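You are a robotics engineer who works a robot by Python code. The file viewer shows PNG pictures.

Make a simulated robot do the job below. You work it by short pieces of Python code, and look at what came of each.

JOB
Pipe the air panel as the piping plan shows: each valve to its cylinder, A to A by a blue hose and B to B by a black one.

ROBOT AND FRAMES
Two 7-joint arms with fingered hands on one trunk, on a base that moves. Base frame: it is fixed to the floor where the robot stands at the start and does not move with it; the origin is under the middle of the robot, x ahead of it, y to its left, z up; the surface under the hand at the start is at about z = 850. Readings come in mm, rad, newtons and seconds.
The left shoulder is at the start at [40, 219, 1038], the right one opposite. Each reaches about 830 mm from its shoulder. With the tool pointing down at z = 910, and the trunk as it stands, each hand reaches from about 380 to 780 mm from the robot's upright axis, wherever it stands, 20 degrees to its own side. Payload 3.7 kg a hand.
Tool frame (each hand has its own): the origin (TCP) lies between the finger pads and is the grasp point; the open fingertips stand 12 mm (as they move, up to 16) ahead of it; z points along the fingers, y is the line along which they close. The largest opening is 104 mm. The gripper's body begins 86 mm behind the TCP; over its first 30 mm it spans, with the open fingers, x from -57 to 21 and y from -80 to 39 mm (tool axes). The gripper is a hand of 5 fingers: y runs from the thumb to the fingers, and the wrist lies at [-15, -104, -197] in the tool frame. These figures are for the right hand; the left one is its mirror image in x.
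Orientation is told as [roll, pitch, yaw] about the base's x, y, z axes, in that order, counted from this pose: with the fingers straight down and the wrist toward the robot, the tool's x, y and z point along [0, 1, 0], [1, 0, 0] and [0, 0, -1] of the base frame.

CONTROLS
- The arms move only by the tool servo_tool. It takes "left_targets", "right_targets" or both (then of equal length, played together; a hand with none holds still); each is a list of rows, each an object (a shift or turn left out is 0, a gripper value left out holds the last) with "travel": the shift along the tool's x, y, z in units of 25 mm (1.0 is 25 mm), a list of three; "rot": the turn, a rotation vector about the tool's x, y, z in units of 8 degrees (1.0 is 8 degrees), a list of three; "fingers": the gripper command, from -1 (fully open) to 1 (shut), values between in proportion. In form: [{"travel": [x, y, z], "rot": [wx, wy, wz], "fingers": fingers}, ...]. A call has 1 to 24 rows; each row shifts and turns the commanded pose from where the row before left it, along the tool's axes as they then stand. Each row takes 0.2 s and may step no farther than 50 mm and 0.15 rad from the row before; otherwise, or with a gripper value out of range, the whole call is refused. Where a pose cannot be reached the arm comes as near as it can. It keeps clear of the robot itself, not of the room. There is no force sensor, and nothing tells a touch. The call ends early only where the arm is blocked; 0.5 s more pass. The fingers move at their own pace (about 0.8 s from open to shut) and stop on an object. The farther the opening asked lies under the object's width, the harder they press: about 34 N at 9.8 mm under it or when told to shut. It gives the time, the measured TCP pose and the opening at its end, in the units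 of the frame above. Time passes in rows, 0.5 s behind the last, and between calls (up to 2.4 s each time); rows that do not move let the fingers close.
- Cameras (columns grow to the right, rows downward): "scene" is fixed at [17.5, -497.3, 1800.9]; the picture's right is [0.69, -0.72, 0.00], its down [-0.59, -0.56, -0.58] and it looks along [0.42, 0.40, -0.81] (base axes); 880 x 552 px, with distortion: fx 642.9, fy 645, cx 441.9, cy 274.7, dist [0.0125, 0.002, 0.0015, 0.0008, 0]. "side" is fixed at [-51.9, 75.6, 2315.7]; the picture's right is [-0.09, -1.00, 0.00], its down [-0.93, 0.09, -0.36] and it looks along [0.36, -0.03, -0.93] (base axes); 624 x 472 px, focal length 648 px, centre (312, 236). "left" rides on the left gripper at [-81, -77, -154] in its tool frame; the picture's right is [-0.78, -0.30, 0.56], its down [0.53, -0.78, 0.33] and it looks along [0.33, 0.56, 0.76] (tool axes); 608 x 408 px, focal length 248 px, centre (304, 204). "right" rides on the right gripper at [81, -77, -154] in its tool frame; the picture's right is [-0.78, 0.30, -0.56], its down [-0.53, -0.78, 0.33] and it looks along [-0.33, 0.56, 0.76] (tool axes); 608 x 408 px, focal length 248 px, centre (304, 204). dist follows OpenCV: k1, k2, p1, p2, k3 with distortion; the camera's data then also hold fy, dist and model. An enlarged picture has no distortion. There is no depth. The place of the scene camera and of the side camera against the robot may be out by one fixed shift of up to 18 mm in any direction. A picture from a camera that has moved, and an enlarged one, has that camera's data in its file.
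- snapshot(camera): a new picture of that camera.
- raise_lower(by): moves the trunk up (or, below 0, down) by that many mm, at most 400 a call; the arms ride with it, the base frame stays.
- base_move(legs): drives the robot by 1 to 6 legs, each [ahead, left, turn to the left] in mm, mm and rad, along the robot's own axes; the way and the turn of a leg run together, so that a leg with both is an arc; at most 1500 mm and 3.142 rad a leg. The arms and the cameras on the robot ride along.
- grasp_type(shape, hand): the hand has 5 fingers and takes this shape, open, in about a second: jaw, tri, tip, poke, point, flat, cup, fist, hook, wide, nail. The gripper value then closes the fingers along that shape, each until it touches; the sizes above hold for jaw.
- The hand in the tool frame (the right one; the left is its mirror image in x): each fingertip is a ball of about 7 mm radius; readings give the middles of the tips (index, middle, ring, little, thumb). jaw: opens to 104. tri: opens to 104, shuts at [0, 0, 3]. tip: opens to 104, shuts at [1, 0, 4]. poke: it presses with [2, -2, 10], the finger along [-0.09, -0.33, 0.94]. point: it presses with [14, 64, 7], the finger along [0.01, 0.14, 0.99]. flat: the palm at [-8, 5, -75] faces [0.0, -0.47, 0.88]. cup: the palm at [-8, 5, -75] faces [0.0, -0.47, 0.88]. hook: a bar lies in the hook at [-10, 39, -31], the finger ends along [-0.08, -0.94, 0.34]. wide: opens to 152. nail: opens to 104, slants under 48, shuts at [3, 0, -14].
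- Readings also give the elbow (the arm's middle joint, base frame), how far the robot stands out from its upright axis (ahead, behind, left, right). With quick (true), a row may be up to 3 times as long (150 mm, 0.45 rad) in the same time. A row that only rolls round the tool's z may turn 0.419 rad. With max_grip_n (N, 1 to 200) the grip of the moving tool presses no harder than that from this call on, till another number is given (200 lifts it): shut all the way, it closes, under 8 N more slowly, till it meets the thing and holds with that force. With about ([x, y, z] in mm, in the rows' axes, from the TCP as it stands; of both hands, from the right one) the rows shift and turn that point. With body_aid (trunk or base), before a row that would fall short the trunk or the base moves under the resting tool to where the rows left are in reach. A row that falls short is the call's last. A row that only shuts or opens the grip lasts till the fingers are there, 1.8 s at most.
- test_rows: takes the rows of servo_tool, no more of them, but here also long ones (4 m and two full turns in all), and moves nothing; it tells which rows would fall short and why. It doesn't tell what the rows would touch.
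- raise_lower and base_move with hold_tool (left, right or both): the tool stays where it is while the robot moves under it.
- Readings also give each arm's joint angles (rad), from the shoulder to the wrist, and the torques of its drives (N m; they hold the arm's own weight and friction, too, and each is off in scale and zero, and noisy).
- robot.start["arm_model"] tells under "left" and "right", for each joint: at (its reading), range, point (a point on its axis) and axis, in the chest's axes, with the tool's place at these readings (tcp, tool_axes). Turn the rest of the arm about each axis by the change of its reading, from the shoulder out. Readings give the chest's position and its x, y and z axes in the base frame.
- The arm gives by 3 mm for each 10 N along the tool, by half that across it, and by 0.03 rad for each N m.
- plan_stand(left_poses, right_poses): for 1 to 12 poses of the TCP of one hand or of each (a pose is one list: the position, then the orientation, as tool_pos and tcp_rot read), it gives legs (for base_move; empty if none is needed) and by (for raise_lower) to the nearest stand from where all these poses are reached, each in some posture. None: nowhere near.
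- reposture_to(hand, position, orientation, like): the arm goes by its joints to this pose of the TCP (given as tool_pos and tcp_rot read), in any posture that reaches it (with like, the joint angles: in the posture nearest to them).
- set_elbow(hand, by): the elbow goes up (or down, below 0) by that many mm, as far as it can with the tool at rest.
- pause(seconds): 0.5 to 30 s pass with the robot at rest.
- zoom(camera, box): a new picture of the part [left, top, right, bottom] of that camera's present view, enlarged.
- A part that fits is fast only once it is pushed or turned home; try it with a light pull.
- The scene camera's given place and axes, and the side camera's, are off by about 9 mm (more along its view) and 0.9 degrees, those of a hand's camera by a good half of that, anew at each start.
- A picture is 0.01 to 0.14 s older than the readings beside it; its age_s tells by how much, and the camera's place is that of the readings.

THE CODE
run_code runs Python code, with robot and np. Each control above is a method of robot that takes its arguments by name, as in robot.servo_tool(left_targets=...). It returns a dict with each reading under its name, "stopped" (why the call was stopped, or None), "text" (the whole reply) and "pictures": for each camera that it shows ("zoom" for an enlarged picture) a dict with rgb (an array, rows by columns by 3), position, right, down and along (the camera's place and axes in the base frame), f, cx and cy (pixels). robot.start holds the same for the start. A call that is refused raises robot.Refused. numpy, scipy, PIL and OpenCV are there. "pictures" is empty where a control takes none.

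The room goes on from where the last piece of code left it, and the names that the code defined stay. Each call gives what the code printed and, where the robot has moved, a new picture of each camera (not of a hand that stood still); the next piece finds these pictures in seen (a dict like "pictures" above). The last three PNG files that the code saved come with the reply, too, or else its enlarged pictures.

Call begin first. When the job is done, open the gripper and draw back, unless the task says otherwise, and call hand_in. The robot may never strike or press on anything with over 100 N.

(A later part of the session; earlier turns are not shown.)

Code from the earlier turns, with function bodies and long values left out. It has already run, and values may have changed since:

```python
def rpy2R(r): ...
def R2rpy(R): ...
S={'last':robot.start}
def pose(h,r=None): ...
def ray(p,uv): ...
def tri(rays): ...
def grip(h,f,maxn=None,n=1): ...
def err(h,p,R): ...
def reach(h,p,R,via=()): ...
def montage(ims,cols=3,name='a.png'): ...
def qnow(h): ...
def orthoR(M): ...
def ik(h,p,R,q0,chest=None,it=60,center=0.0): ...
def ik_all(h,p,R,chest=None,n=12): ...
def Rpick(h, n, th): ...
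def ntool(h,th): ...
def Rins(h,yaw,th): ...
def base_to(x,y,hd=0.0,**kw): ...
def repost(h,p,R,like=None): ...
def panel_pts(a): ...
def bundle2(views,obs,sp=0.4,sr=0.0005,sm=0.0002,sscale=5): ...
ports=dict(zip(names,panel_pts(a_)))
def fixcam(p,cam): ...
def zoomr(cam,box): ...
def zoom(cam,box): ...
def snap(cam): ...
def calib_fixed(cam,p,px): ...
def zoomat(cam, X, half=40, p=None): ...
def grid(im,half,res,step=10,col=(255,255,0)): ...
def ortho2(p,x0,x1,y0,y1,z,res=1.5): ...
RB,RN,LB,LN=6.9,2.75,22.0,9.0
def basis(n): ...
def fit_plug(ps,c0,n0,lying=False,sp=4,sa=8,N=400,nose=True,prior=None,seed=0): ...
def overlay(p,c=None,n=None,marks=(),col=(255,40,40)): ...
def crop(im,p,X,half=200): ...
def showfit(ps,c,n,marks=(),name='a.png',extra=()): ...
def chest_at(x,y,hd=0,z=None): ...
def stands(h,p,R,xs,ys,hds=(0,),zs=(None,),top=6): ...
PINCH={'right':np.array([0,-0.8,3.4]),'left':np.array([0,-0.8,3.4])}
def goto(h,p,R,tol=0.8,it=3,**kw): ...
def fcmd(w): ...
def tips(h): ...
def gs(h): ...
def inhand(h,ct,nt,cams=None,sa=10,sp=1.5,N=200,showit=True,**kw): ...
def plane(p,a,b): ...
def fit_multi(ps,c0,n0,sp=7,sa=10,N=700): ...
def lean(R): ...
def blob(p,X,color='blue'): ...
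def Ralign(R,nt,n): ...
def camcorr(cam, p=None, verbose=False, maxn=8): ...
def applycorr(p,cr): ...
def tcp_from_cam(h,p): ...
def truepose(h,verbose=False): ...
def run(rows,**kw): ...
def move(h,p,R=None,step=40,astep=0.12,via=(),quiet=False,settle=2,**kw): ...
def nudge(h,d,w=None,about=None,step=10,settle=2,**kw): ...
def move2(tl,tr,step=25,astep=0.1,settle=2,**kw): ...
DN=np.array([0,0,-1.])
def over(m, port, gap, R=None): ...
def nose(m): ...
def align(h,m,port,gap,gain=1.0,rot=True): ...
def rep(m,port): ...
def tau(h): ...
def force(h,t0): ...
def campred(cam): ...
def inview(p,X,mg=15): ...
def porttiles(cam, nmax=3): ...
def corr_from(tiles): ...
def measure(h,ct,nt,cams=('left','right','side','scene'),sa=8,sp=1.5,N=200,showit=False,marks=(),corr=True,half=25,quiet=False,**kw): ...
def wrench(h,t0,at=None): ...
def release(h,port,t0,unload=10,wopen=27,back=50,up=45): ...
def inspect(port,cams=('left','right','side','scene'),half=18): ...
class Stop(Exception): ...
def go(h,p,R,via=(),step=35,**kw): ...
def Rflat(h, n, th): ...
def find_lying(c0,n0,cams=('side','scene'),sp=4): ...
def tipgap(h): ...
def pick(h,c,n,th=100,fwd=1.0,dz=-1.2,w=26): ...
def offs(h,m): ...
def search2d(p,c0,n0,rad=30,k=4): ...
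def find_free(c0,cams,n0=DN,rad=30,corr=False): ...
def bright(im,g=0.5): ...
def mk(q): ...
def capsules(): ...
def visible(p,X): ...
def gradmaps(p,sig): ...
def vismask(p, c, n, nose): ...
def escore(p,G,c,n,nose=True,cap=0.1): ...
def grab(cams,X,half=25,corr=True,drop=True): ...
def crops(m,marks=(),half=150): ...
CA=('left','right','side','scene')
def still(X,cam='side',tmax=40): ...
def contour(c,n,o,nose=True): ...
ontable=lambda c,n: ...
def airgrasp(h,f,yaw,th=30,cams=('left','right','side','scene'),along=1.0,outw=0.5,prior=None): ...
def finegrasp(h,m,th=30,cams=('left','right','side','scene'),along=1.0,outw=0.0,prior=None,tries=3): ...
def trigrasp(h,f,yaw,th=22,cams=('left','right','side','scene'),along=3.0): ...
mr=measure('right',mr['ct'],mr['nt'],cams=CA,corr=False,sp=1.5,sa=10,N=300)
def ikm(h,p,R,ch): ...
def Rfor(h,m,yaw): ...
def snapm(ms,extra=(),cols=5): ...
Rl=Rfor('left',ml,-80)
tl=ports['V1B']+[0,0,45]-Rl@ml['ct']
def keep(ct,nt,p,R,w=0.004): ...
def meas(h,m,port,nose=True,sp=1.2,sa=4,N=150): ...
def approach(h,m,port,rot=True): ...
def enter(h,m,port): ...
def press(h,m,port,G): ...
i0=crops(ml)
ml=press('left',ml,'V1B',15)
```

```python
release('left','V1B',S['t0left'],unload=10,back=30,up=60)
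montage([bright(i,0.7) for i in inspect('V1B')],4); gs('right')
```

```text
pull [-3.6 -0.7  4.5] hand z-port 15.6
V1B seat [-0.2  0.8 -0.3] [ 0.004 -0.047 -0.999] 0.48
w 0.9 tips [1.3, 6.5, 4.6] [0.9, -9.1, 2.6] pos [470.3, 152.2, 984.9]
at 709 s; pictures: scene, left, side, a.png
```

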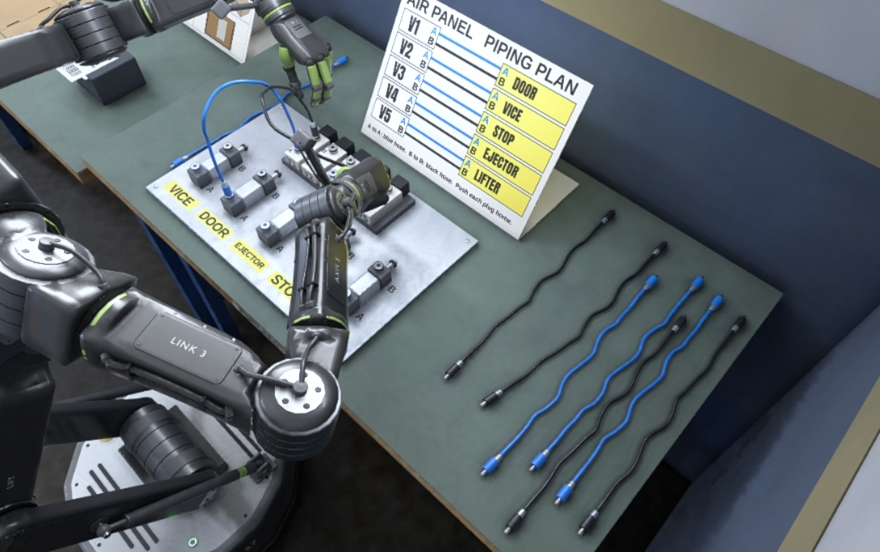

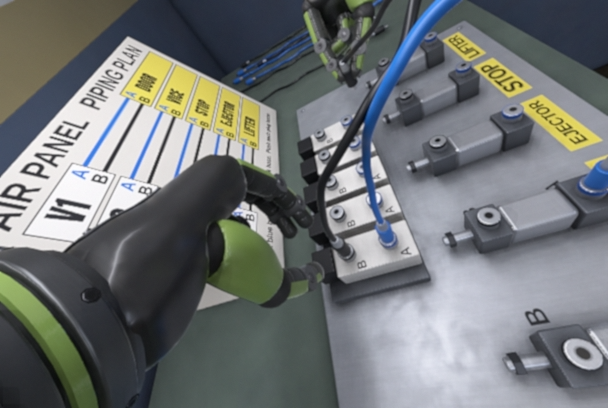

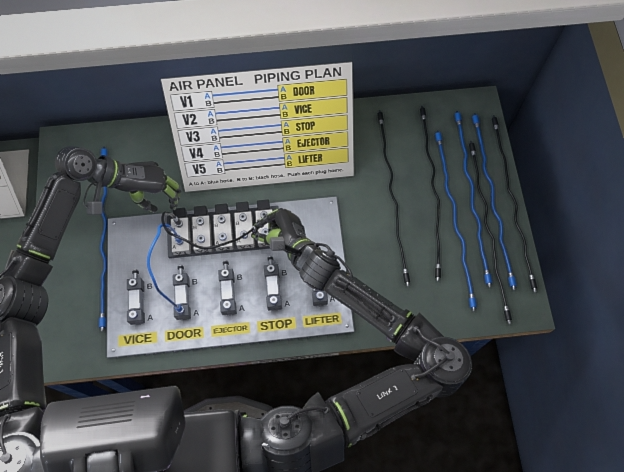

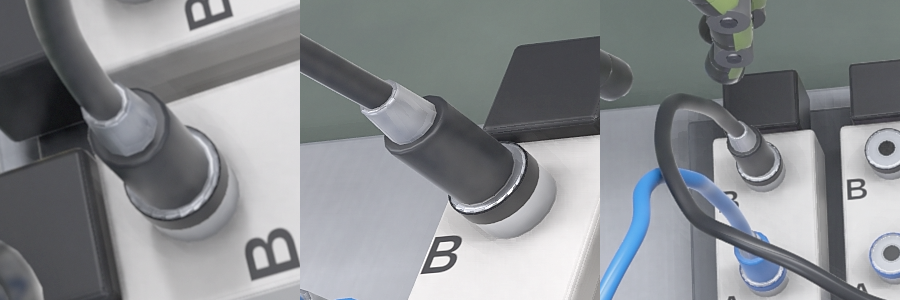

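```python
def meas(h,m,port,nose=True,sp=1.2,sa=4,N=150):
    pr=None
    if not nose:
        g=ports[port]
        def pr(c,n):
            e=c+n*(LB/2+LN)-g; return 0.008*max(0,np.hypot(e[0],e[1])-0.7)**2+0.02*max(0,-9.3-e[2])**2
        sp=1.8;N=250
    m2=measure(h,m['ct'],m['nt'],cams=CA,sp=sp,sa=sa,N=N,nose=nose,half=20,quiet=True,prior=pr)
    m2['e']=m2['c']+m2['n']*(LB/2+LN)-ports[port]; m2['tilt']=np.degrees(np.arccos(-m2['n'][2]))
    print(' nose',m2['e'].round(1),'tilt %.1f th %.0f'%(m2['tilt'],m2['th']),'ct',m2['ct'].round(1),'s',m2['each'],'hz %.1f'%(m2['p'][2]-ports[port][2]))
    if max(m2['each'])<0.2: S['m']=m2; snapm([m2]); raise Stop('poor fit')
    return m2
p,R=pose('left')
go('left',[440,530,985],Rins('left',-15,45),via=[(p+[0,60,70],R),([520,520,1060],Rins('left',-50,30))])
Rr=Rfor('right',mr,15); tr=ports['DOORB']+[0,0,45]-Rr@mr['ct']
go('right',tr,Rr,via=[([430,230,985],Rr)],step=15)
mr=measure('right',mr['ct'],mr['nt'],cams=CA,sp=1.5,sa=12,N=400); rep(mr,'DOORB'); offs('right',mr); snapm([mr])
```

```text
t 716.6 c [408.9 338.4 946.7] n [ 0.079  0.003 -0.997] s [0.35, 0.31, 0.34] np [1, 11] ct [-1.3 -0.3  6.7] th 55.9 ny -0.01
   nose-port [ 6.084 -0.627 22.535] tilt 4.5
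   plug vs pinch: along 3.2 outward 1.3 gap 15.4 w 0.9
at 717 s; pictures: scene, right, left, side, a.png
```

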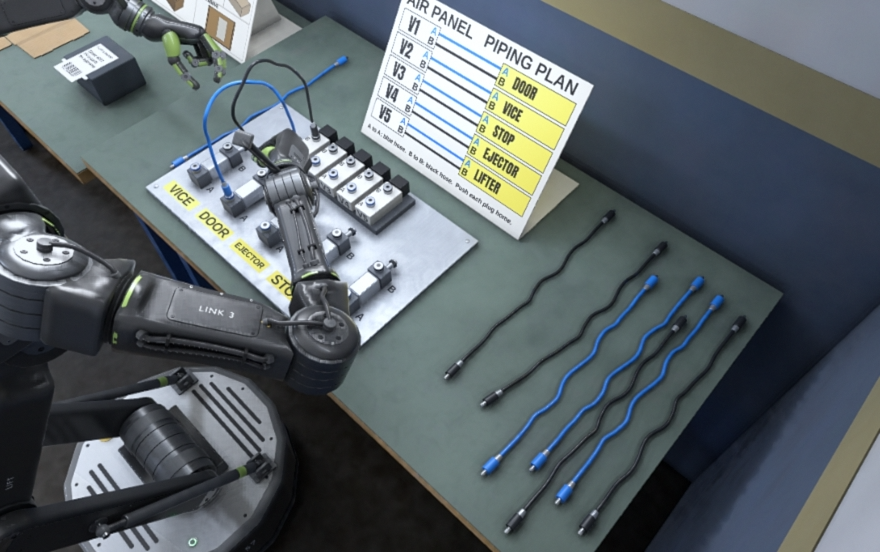

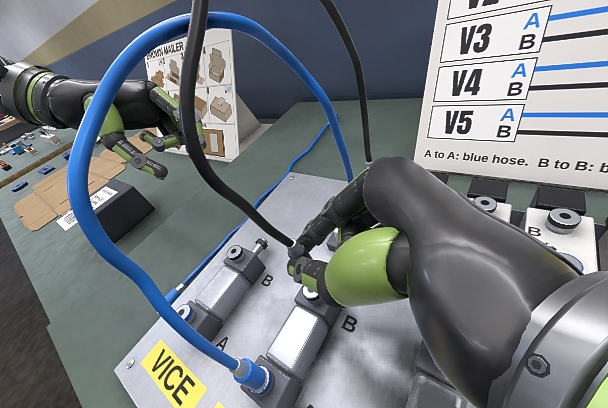

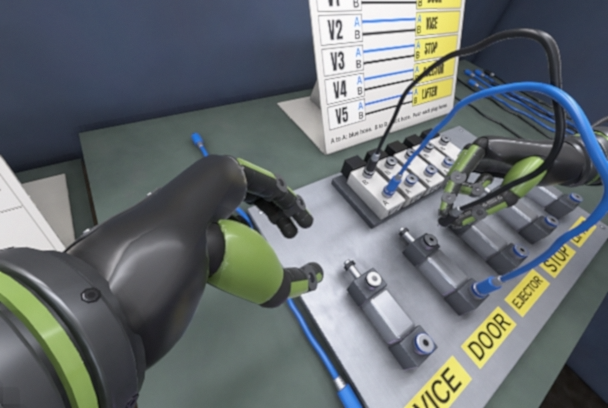

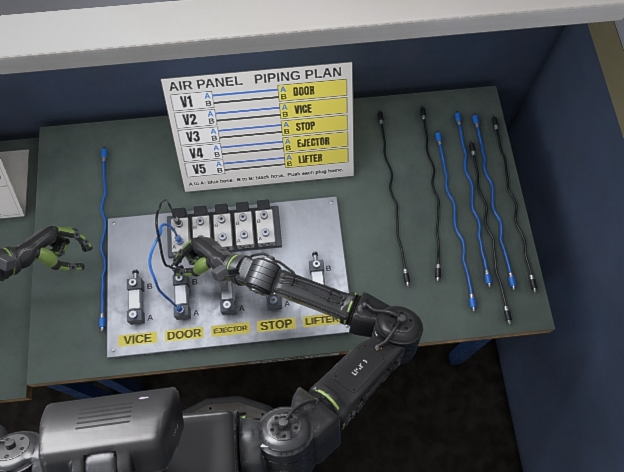

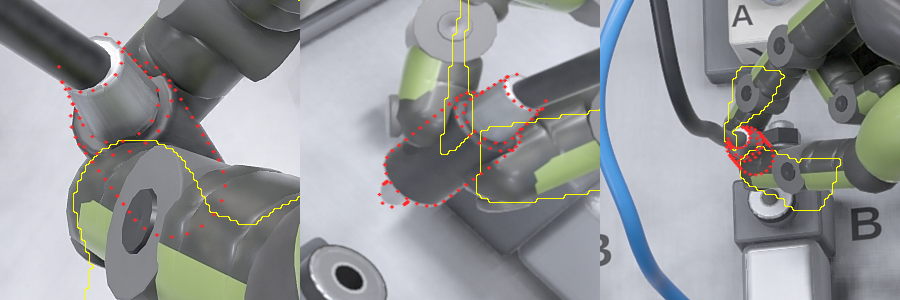

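```python
def upright(h,m,port,th=35):
    if m['th']<=th+4: return m
    grip(h,1,maxn=5); n=int(np.ceil((m['th']-th)/5)); a=np.radians(m['th']-th)/n*(-1 if h=='right' else 1)
    for k in range(n):
        p,R=pose(h); nudge(h,np.array([0,0,-0.3]),R[:,1]*a,about=tips(h)[[0,4]].mean(0),settle=4)
    m=dict(m); m['nt']=pose(h)[1].T@DN; m=meas(h,m,port,nose=False,sa=6)
    nudge(h,np.r_[np.clip(m['n'][:2]*15,-2,2),1.0]); S['t0'+h]=tau(h); return m
mr=approach('right',mr,'DOORB'); i0=crops(mr)
mr=enter('right',mr,'DOORB'); mr=upright('right',mr,'DOORB'); mr=press('right',mr,'DOORB',20); i0+=crops(mr)
release('right','DOORB',S['t0right'])
montage(i0+[bright(i,0.7) for i in inspect('DOORB')],5)
```

```text
nose [-0.3 -1.   8.6] tilt 0.8 th 57 ct [-1.3 -0.6  6.4] s [0.36, 0.32, 0.32] hz 33.2
 nose [-0.3  0.3  2.5] tilt 0.9 th 56 ct [-1.2 -0.5  6.6] s [0.36, 0.33, 0.3] hz 27.2
 nose [ 0.1  0.2 -1.7] tilt 2.7 th 57 ct [-0.4 -0.1  5.6] s [0.33, 0.3, 0.24] hz 21.8
  F [ 1.   1.1 -3.1]
 nose [ 0.2  0.4 -2.3] tilt 2.7 th 57 ct [-0.1 -0.   5.3] s [0.32, 0.29, 0.27] hz 20.7
  F [-2.2 -1.4 -4.5]
 nose [-0.  -0.6 -4.3] tilt 5.9 th 38 ct [ 1.6 -1.4  4.2] s [0.36, 0.33] hz 18.3
 nose [ 0.7  0.  -4.5] tilt 2.7 th 37 ct [3.6 0.3 3.5] s [0.32, 0.27] hz 16.4
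  F [-1.2 -0.7 -6.5] w 0.6
 nose [ 0.6  1.  -4.4] tilt 1.8 th 34 ct [ 4.7 -0.1  2.7] s [0.32, 0.27] hz 15.2
  F [  0.8  -0.1 -12.2] w 0.6
 nose [ 0.3  1.  -8. ] tilt 2.4 th 35 ct [4.6 0.2 3.4] s [0.29, 0.3] hz 12.2
  F [ -0.   -1.5 -11.8] w 0.7
pull [ 1.4 -4.9  9.6] hand z-port 16.6
DOORB seat [-0.4 -1.1  0.7] [ 0.025  0.056 -0.998] 0.35
at 738 s; pictures: scene, right, side, a.png
```

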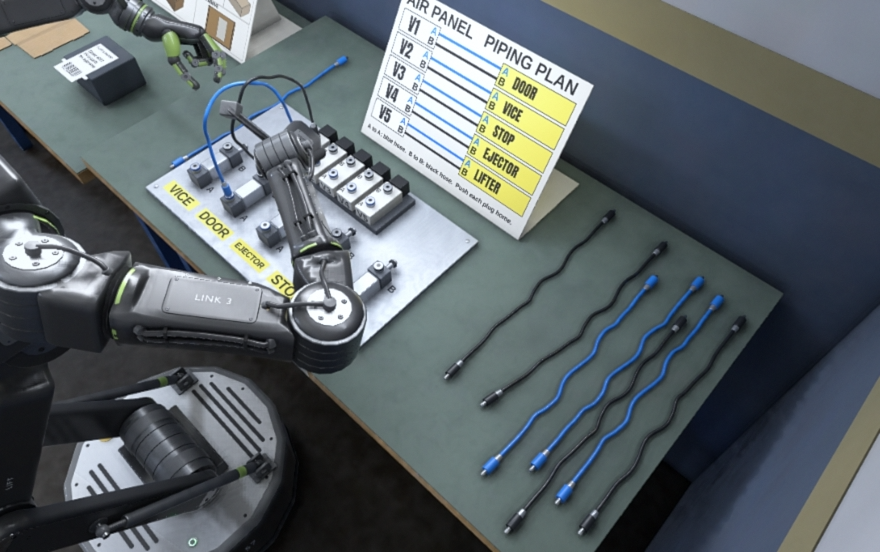

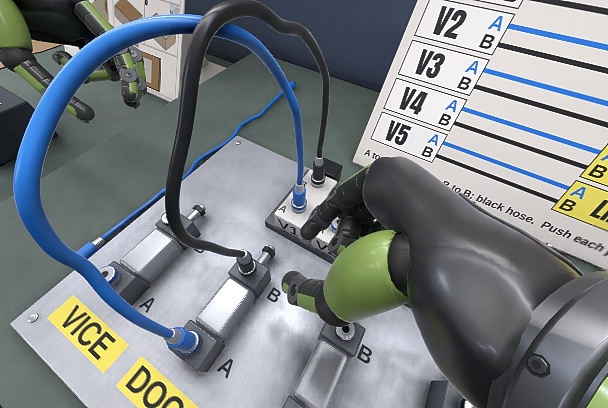

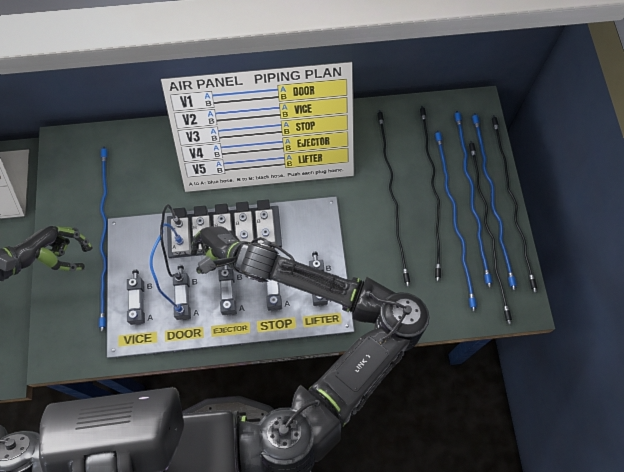

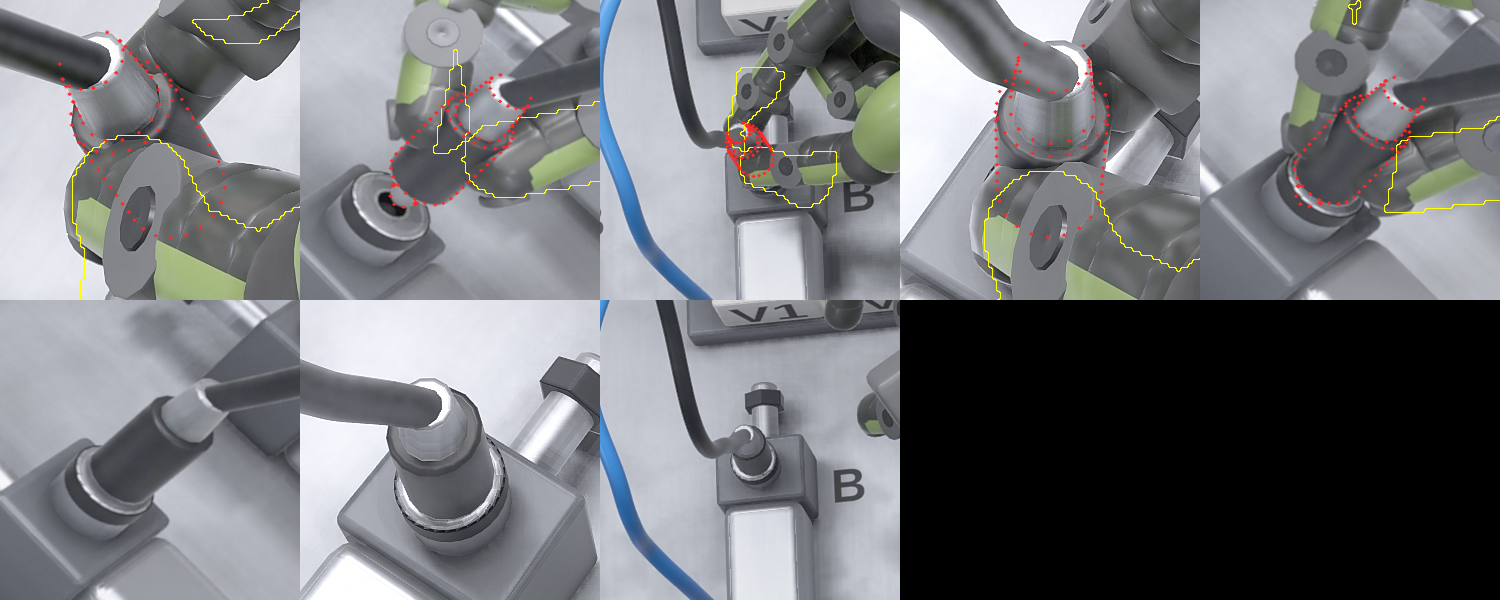

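```python
import inspect as _ins
for h in ['left','right']:
    p,R=pose(h); print(h,p.round(1),np.round(R2rpy(R),3))
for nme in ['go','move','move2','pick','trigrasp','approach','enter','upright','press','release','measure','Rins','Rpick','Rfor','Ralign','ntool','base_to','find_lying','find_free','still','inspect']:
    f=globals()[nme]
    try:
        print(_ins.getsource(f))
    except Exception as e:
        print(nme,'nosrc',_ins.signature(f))
a=snap('scene'); b=snap('side')
```

```text
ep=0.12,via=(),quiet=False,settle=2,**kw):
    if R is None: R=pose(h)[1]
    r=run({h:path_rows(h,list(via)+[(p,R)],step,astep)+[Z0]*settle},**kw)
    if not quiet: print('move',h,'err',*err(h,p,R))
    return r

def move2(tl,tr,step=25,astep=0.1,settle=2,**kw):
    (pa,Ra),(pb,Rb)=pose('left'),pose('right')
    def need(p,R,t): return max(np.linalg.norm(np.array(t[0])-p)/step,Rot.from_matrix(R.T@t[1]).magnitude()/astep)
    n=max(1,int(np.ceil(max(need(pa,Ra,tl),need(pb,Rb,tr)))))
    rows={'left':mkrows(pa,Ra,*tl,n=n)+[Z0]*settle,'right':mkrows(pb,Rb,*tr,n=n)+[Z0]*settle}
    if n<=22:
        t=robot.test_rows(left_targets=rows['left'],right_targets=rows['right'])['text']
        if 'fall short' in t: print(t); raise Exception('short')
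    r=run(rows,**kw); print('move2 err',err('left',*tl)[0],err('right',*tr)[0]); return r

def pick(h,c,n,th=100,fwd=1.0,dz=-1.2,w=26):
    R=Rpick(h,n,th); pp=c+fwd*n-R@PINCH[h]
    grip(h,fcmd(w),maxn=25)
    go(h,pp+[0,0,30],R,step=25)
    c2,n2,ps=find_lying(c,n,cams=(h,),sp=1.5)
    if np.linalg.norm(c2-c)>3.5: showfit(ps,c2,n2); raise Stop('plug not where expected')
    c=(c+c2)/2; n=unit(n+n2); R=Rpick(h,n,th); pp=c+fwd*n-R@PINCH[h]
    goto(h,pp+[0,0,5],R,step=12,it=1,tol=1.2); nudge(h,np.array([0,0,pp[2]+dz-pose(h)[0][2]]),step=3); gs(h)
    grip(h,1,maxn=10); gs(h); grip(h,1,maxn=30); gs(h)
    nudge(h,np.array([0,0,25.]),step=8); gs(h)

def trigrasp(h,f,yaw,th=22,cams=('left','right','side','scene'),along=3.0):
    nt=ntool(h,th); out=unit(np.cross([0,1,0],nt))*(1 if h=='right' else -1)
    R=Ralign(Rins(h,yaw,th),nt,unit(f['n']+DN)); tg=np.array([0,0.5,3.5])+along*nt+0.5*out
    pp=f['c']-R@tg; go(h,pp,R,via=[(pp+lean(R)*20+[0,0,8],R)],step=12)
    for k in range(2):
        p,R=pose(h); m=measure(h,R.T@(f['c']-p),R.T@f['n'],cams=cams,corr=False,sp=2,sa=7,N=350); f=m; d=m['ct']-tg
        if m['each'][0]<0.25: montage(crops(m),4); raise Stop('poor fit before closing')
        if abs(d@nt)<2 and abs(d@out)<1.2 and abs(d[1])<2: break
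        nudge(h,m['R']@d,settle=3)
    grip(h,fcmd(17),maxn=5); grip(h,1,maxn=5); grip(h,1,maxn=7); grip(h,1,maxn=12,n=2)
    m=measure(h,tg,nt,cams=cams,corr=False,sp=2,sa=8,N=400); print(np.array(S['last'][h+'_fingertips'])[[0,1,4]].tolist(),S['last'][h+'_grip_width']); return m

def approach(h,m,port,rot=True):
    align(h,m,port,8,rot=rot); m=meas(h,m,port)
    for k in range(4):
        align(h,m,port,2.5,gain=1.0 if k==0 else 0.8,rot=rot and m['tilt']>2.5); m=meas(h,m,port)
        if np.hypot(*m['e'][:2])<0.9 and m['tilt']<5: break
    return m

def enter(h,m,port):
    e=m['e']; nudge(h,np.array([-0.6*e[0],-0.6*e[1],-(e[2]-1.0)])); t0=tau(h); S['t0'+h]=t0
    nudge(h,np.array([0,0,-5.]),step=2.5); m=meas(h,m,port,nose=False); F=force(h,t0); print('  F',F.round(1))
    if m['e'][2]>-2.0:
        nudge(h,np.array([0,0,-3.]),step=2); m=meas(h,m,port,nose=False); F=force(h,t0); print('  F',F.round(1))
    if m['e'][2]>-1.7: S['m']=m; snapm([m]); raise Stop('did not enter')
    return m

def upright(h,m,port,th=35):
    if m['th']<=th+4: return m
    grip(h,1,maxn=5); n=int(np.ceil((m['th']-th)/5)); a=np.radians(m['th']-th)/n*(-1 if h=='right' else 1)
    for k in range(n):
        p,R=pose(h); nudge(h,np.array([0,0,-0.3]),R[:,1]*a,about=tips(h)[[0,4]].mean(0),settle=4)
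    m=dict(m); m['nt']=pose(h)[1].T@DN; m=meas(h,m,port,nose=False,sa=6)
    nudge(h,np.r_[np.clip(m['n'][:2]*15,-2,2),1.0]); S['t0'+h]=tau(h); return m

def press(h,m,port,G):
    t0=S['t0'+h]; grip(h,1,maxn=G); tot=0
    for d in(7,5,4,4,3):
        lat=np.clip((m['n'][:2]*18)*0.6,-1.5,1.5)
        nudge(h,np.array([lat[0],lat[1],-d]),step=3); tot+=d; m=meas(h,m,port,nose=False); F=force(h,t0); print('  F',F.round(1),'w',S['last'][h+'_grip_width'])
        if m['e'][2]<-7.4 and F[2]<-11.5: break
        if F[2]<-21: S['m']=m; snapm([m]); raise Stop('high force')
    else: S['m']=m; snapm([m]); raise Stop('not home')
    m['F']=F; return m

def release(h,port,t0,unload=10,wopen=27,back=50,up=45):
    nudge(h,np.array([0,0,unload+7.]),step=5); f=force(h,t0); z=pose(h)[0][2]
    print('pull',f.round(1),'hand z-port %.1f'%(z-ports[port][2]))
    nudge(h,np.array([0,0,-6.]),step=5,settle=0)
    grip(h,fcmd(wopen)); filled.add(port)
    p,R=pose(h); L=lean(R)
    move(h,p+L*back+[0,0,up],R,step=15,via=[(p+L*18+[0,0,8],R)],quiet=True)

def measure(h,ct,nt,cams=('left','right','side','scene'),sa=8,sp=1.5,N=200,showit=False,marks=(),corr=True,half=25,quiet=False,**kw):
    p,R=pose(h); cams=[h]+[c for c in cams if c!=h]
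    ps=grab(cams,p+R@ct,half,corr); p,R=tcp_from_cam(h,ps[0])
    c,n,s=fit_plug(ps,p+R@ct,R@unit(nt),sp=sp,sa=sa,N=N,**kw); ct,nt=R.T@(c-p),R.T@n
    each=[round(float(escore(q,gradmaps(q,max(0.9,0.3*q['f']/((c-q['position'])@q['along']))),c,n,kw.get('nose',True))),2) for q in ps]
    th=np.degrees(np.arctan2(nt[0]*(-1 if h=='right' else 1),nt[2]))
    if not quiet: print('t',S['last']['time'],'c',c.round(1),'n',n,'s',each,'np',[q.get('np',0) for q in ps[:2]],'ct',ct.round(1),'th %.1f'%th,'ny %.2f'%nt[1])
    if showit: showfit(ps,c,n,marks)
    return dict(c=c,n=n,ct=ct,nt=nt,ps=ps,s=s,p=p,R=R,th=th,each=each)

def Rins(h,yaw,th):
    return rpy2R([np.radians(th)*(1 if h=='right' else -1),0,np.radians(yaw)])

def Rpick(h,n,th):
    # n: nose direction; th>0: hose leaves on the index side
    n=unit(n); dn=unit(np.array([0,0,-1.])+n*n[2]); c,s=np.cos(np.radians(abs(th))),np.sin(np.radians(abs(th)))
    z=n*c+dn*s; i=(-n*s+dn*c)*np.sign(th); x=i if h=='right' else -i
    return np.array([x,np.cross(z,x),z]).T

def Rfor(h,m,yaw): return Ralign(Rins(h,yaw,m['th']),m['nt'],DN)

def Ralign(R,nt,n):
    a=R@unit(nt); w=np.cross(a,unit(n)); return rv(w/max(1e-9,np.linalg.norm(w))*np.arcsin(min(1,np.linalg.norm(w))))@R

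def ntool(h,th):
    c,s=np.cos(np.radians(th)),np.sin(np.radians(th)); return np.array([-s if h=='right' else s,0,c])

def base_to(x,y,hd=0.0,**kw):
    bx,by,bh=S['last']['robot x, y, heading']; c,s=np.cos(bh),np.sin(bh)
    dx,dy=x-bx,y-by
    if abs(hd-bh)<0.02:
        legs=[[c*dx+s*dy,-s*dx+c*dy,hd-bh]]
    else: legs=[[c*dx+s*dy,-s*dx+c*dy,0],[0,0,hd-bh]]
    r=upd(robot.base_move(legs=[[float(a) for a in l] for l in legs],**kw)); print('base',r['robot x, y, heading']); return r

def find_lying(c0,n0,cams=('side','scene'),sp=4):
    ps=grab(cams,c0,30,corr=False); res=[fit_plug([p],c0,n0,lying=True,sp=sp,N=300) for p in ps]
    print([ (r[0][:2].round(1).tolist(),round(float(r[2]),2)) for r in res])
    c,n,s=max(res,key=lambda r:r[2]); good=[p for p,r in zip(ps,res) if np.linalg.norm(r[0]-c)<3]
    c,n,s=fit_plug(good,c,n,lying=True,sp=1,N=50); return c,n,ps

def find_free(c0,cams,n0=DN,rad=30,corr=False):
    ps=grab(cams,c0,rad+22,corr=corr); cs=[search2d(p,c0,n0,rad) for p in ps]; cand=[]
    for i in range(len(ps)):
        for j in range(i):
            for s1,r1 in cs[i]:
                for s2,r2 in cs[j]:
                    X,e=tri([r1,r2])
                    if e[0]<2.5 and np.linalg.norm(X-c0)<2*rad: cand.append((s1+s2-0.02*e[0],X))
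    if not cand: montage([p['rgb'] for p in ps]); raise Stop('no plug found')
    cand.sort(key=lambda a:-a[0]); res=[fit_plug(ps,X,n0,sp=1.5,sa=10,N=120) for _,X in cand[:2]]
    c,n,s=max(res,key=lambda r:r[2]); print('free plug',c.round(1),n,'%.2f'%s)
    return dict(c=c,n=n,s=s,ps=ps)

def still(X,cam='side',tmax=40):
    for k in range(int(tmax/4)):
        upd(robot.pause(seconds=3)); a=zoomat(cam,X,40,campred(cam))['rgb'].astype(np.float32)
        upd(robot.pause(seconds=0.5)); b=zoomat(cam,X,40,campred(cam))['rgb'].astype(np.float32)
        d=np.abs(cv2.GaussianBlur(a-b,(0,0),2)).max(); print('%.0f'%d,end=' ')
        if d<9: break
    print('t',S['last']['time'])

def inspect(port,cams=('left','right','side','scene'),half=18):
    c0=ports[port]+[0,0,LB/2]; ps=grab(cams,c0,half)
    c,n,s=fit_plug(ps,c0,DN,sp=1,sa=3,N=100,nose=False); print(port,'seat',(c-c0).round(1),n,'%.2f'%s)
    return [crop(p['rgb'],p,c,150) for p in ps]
at 738 s; pictures: none, as the robot has not moved
```

```python
for h in ['left','right']:
    p,R=pose(h); print(h,p.round(1),np.round(R2rpy(R),3))
print(S['last']['robot x, y, heading'])
print(CA,PINCH)
from PIL import Image
a=snap('scene'); b=snap('side')
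Image.fromarray(a['rgb']).resize((1760,1104)).save('a.png')
Image.fromarray(b['rgb']).resize((1248,944)).save('b.png')
```

```text
left [442.1 529.9 987.9] [-0.781 -0.004 -0.261]
right [419.9 287.8 963.8] [ 0.592 -0.009  0.262]
[-39.7, 334.9, -0.003]
('left', 'right', 'side', 'scene') {'right': array([ 0. , -0.8,  3.4]), 'left': array([ 0. , -0.8,  3.4])}
at 738 s; pictures: a.png, b.png
```

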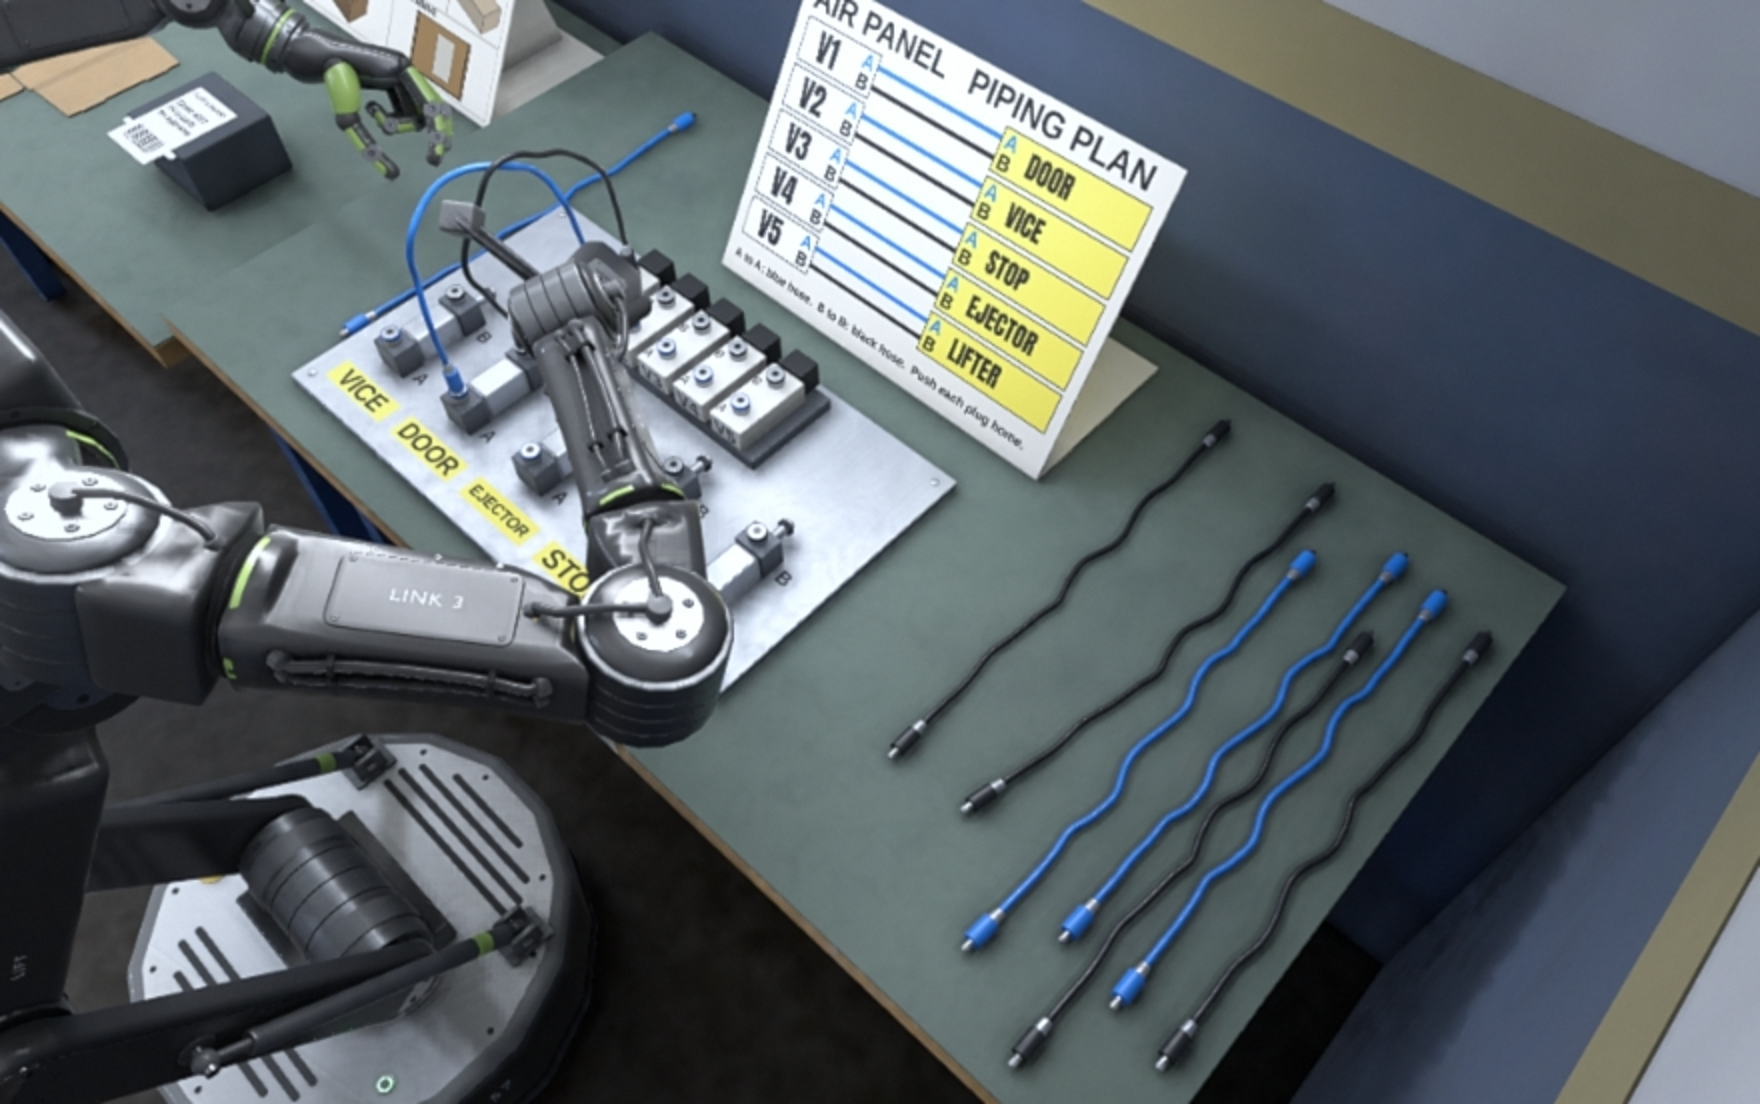

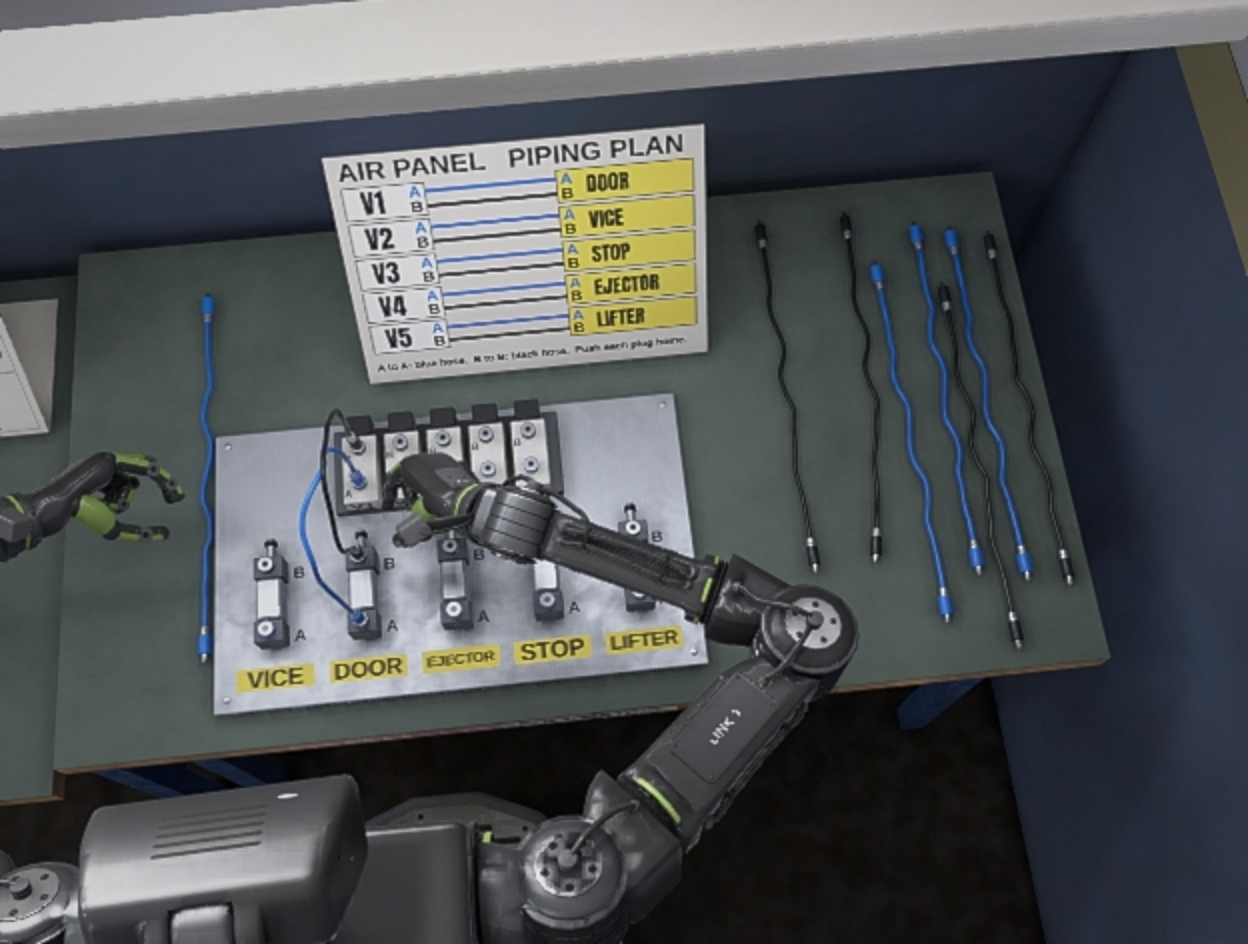

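```python
print({k:v for k,v in S['last'].items() if k not in('text','pictures')})
def dens(pts,n=12):
    pts=np.array(pts,float); return np.concatenate([np.linspace(pts[i],pts[i+1],n,endpoint=False) for i in range(len(pts)-1)]+[pts[-1:]])
```

```text
{'stopped': None, 'time': 738.3, 'left_tool_pos': [442.1, 529.9, 987.9], 'left_tcp_rot': [-0.781, -0.004, -0.261], 'left_grip_width': 28.1, 'left_shape': 'tri', 'left_fingertips': [[-9.2, 21.1, 3.6], [8.6, 21.1, 3.9], [24.7, -7.9, -55.5], [36.3, -7.5, -61.1], [-0.1, -22.1, 2.9]], 'left_joint angles': [0.846, 1.155, -0.871, 1.808, 1.848, -0.812, 0.354], 'left_joint torques': [11.05, 3.84, 4.09, 2.85, 0.17, 1.04, 0.09], 'left_elbow': [119.7, 832.9, 1101.4], 'right_tool_pos': [419.9, 287.8, 963.8], 'right_tcp_rot': [0.592, -0.009, 0.262], 'right_grip_width': 28.3, 'right_shape': 'tip', 'right_fingertips': [[-0.1, 21.5, 3.3], [-8.9, -3.1, -47.0], [-24.9, -7.3, -54.9], [-35.8, -8.8, -61.9], [0.0, -20.5, 3.2]], 'right_joint angles': [1.218, 0.873, -1.37, 2.042, 1.075, -0.785, 1.183], 'right_joint torques': [10.72, 1.25, 7.25, 0.83, -0.32, 0.79, -0.02], 'right_elbow': [205.4, -120.7, 1116.2], "right joints allow a turn about the tool's z of": [2.269, -0.349], 'trunk travel left (down, up)': [-422.0, 49.0], 'robot x, y, heading': [-39.7, 334.9, -0.003], 'stands out': [546.0, 329.0, 578.0, 516.0], 'chest position': [-36.3, 333.7, 1183.6], 'chest axes': [[1.0, -0.0015, -0.002], [0.0015, 1.0, -0.0006], [0.002, 0.0006, 1.0]]}
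at 738 s; pictures: none, as the robot has not moved
```

```python
def curve3d(pa,A,pb,B,sa=2,sb=2):
    RB=[ray(pb,u/sb) for u in dens(B)]; out=[]; j0=0
    for u in np.array(A,float):
        r=ray(pa,u/sa); T=[tri([r,q]) for q in RB]; e=np.array([t[1][0] for t in T])+1e3*(np.arange(len(T))<j0)+0.02*np.abs(np.arange(len(T))-j0)
        j=int(np.argmin(e)); j0=j; out.append(T[j][0])
    return np.array(out)
arch={}
arch['V1A']=curve3d(a,[(452,370),(435,335),(418,285),(410,240),(420,200),(450,172),(490,165),(530,172),(560,195),(580,235)],b,[(355,612),(330,592),(310,560),(303,520),(315,475),(328,452),(345,455),(357,478)])
arch['V1B']=curve3d(a,[(505,318),(475,285),(465,240),(480,185),(510,158),(560,153),(600,172),(620,215),(625,245)],b,[(355,548),(340,545),(328,515),(324,470),(328,425),(338,412),(347,430),(355,445)])
for k in arch: print(k,arch[k].round().tolist())
```

```text
V1A [[331.0, 339.0, 926.0], [329.0, 342.0, 970.0], [335.0, 350.0, 1020.0], [345.0, 355.0, 1060.0], [364.0, 355.0, 1089.0], [395.0, 352.0, 1101.0], [429.0, 346.0, 1093.0], [459.0, 339.0, 1072.0], [483.0, 346.0, 1028.0], [488.0, 334.0, 987.0]]
V1B [[395.0, 333.0, 951.0], [373.0, 322.0, 1014.0], [382.0, 335.0, 1049.0], [408.0, 335.0, 1089.0], [441.0, 335.0, 1098.0], [475.0, 312.0, 1096.0], [505.0, 320.0, 1049.0], [530.0, 334.0, 982.0], [535.0, 338.0, 942.0]]
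at 738 s; pictures: none, as the robot has not moved
```

```python
RL_carry=Rins('left',25,22)
p,R=pose('right'); go('right',np.array([400,150,1060.]),Rins('right',-30,15),via=[(p+[0,-50,40],R)])
p,R=pose('left'); go('left',np.array([400,560,1200.]),RL_carry,via=[(p+[-10,20,100],R)])
base_to(-130,205)
print(pose('left')[0],pose('right')[0])
c,n,ps=find_lying(np.array([372,-185,857.]),np.array([-1.,0,0]))
print(c,n)
R=Rpick('right',n,100); print(reach('right',c+[0,0,80],R))
Image.fromarray(snap('scene')['rgb']).save('a.png')
```

```text
base [-130.0, 207.5, 0.007]
[ 306.7  434.5 1201.7] [ 308.2   23.1 1060.4]
[([370.9, -184.6], 0.46), ([370.7, -184.6], 0.42)]
[ 370.831 -184.645  857.   ] [-0.999 -0.033  0.   ]
(True, 'every row is in reach\nright fingertips at the last pose, as now bent (base frame): [[373.0, -204.0, 934.0], [355.0, -181.0, 982.0], [338.0, -178.0, 987.0], [326.0, -177.0, 992.0], [372.0, -162.0, 935.0]]')
at 745 s; pictures: scene, right, left, side, a.png
```

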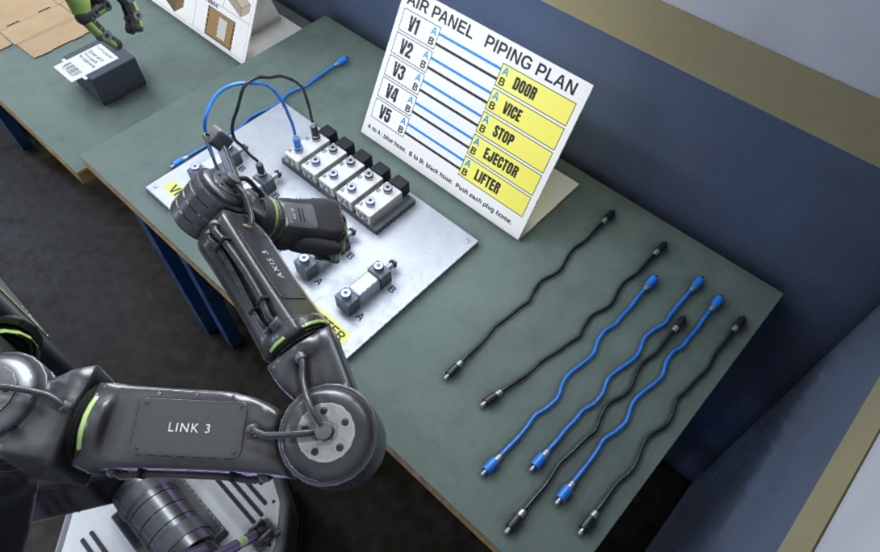

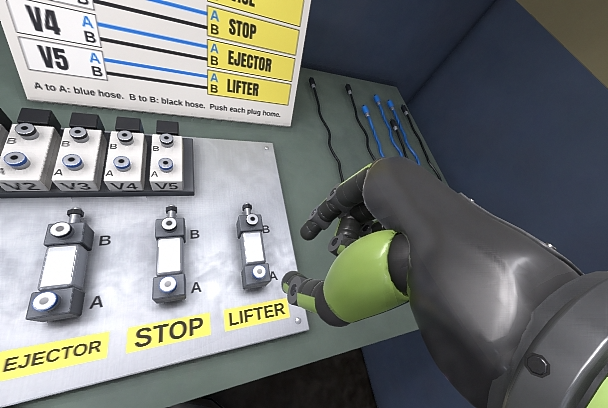

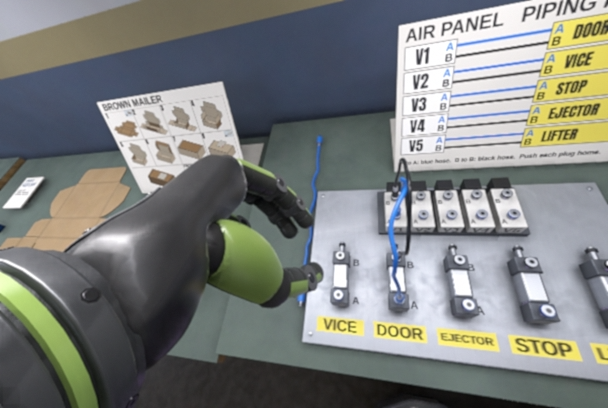

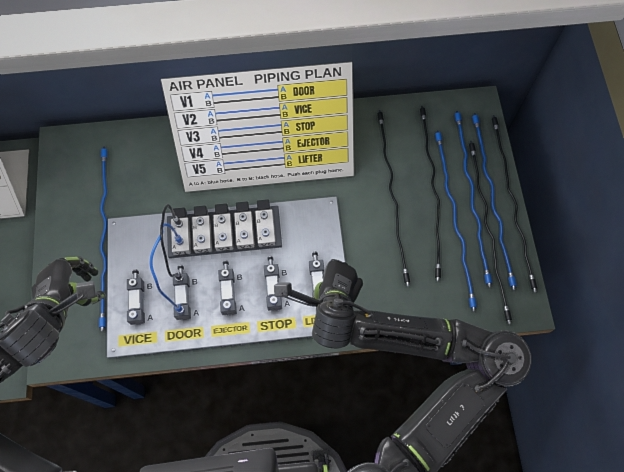

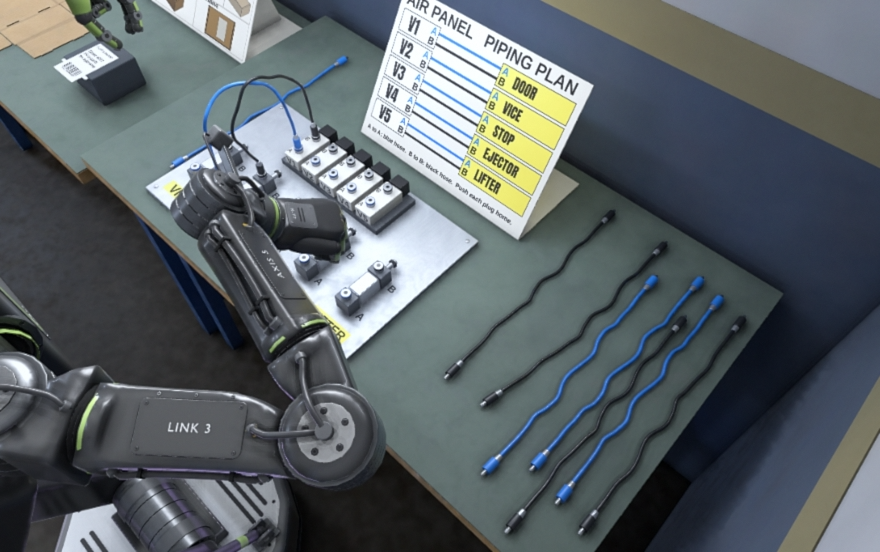

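```python
go('right',c+[0,0,80],R,via=[(c+[0,40,160],R)])
pick('right',c,n,100)
mr=measure('right',PINCH['right']+[0,0,0],ntool('right',100),cams=('right','side','scene'),corr=False,sp=2,sa=8,N=300); offs('right',mr)
snapm([mr])
```

```text
[([369.2, -185.0], 0.42)]
goto right err [ 0.349 -0.176 -0.252] [-0.239  0.306 -0.113]
w 23.2 tips [-0.2, 18.0, 3.5] [0.5, -18.1, 3.2] pos [368.4, -187.1, 861.6]
w 7.0 tips [1.4, 11.0, 4.0] [-1.0, -15.5, 4.0] pos [369.4, -183.5, 863.1]
w 4.8 tips [0.6, 6.8, 4.1] [-0.4, -12.8, 2.9] pos [369.9, -183.1, 862.6]
w 5.8 tips [0.9, 9.5, 4.5] [-0.9, -12.6, 3.5] pos [367.6, -184.5, 882.3]
t 755.0 c [ 367.6 -184.6  876.8] n [-0.99  -0.074  0.123] s [0.33] np [0] ct [-0.2 -1.4  5.7] th 107.1 ny 0.04
   plug vs pinch: along -0.3 outward 1.6 gap 22.2 w 5.8
at 755 s; pictures: scene, right, side, a.png
```

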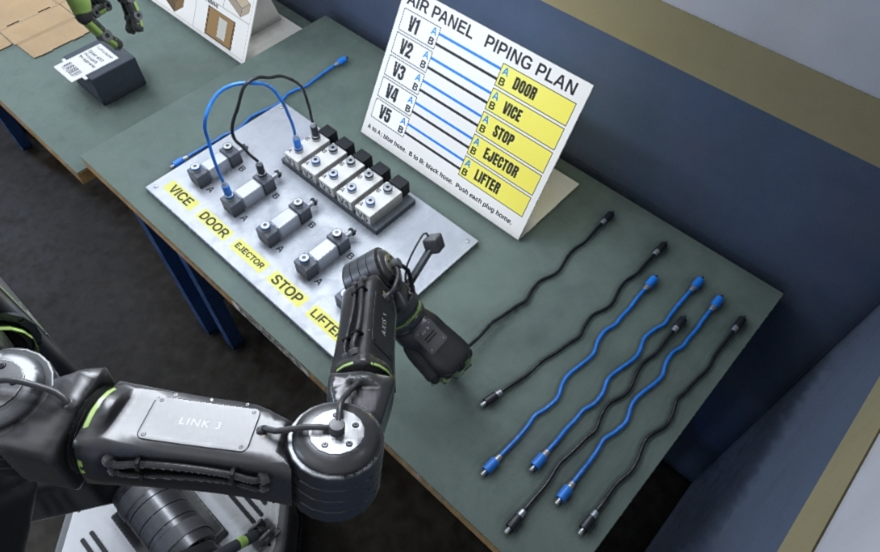

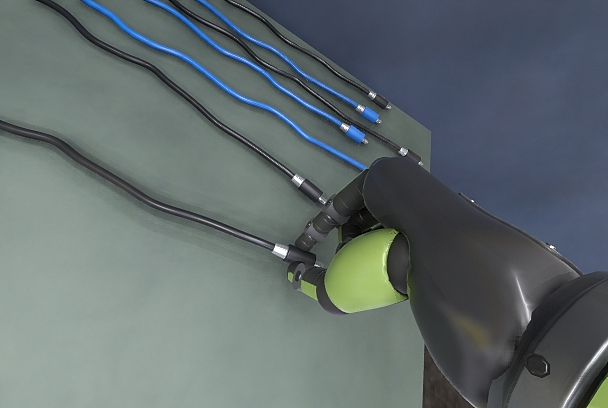

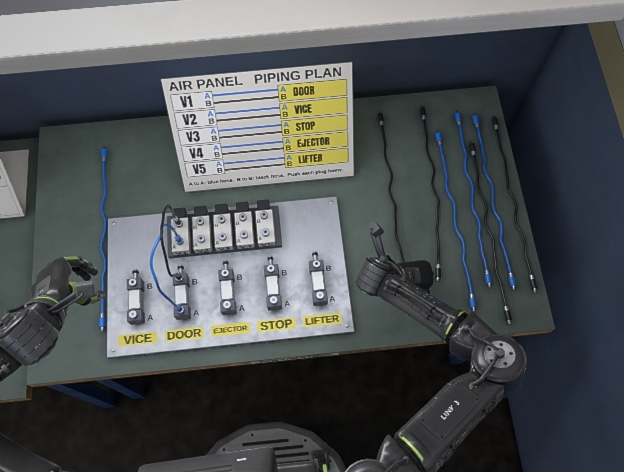

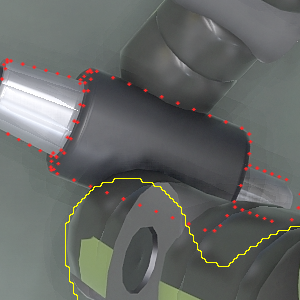

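```python
p,R=pose('right'); go('right',np.array([400,-160,980.]),rpy2R([0,0,-1.3]),step=25)
base_to(-100,115,hold_tool='right'); gs('right')
Rh=rpy2R([-0.05,0,0])
go('right',np.array([420,-140,1220.]),rpy2R([-0.05,0,-0.3]),step=25); gs('right')
go('right',np.array([420,-135,1280.]),Rh,step=15); gs('right')
mr=measure('right',mr['ct'],mr['nt'],cams=('right','side','scene'),corr=False,sp=2,sa=12,N=400); offs('right',mr)
snapm([mr])
```

```text
base [-97.9, 114.6, -0.001]
w 6.5 tips [0.9, 9.5, 4.5] [0.3, -13.4, 2.3] pos [400.4, -159.9, 979.8]
w 6.5 tips [0.9, 9.5, 4.5] [1.1, -12.6, 3.6] pos [419.5, -141.5, 1218.9]
w 6.5 tips [0.9, 9.5, 4.5] [1.1, -12.6, 3.6] pos [421.6, -135.2, 1280.1]
t 765.0 c [ 420.6 -133.6 1274. ] n [-0.027 -0.902  0.43 ] s [0.32, 0.36] np [0, 0] ct [ 1.  -1.6  6. ] th 112.4 ny -0.02
   plug vs pinch: along -0.7 outward 1.8 gap 22.1 w 6.5
at 766 s; pictures: scene, right, left, side, a.png
```

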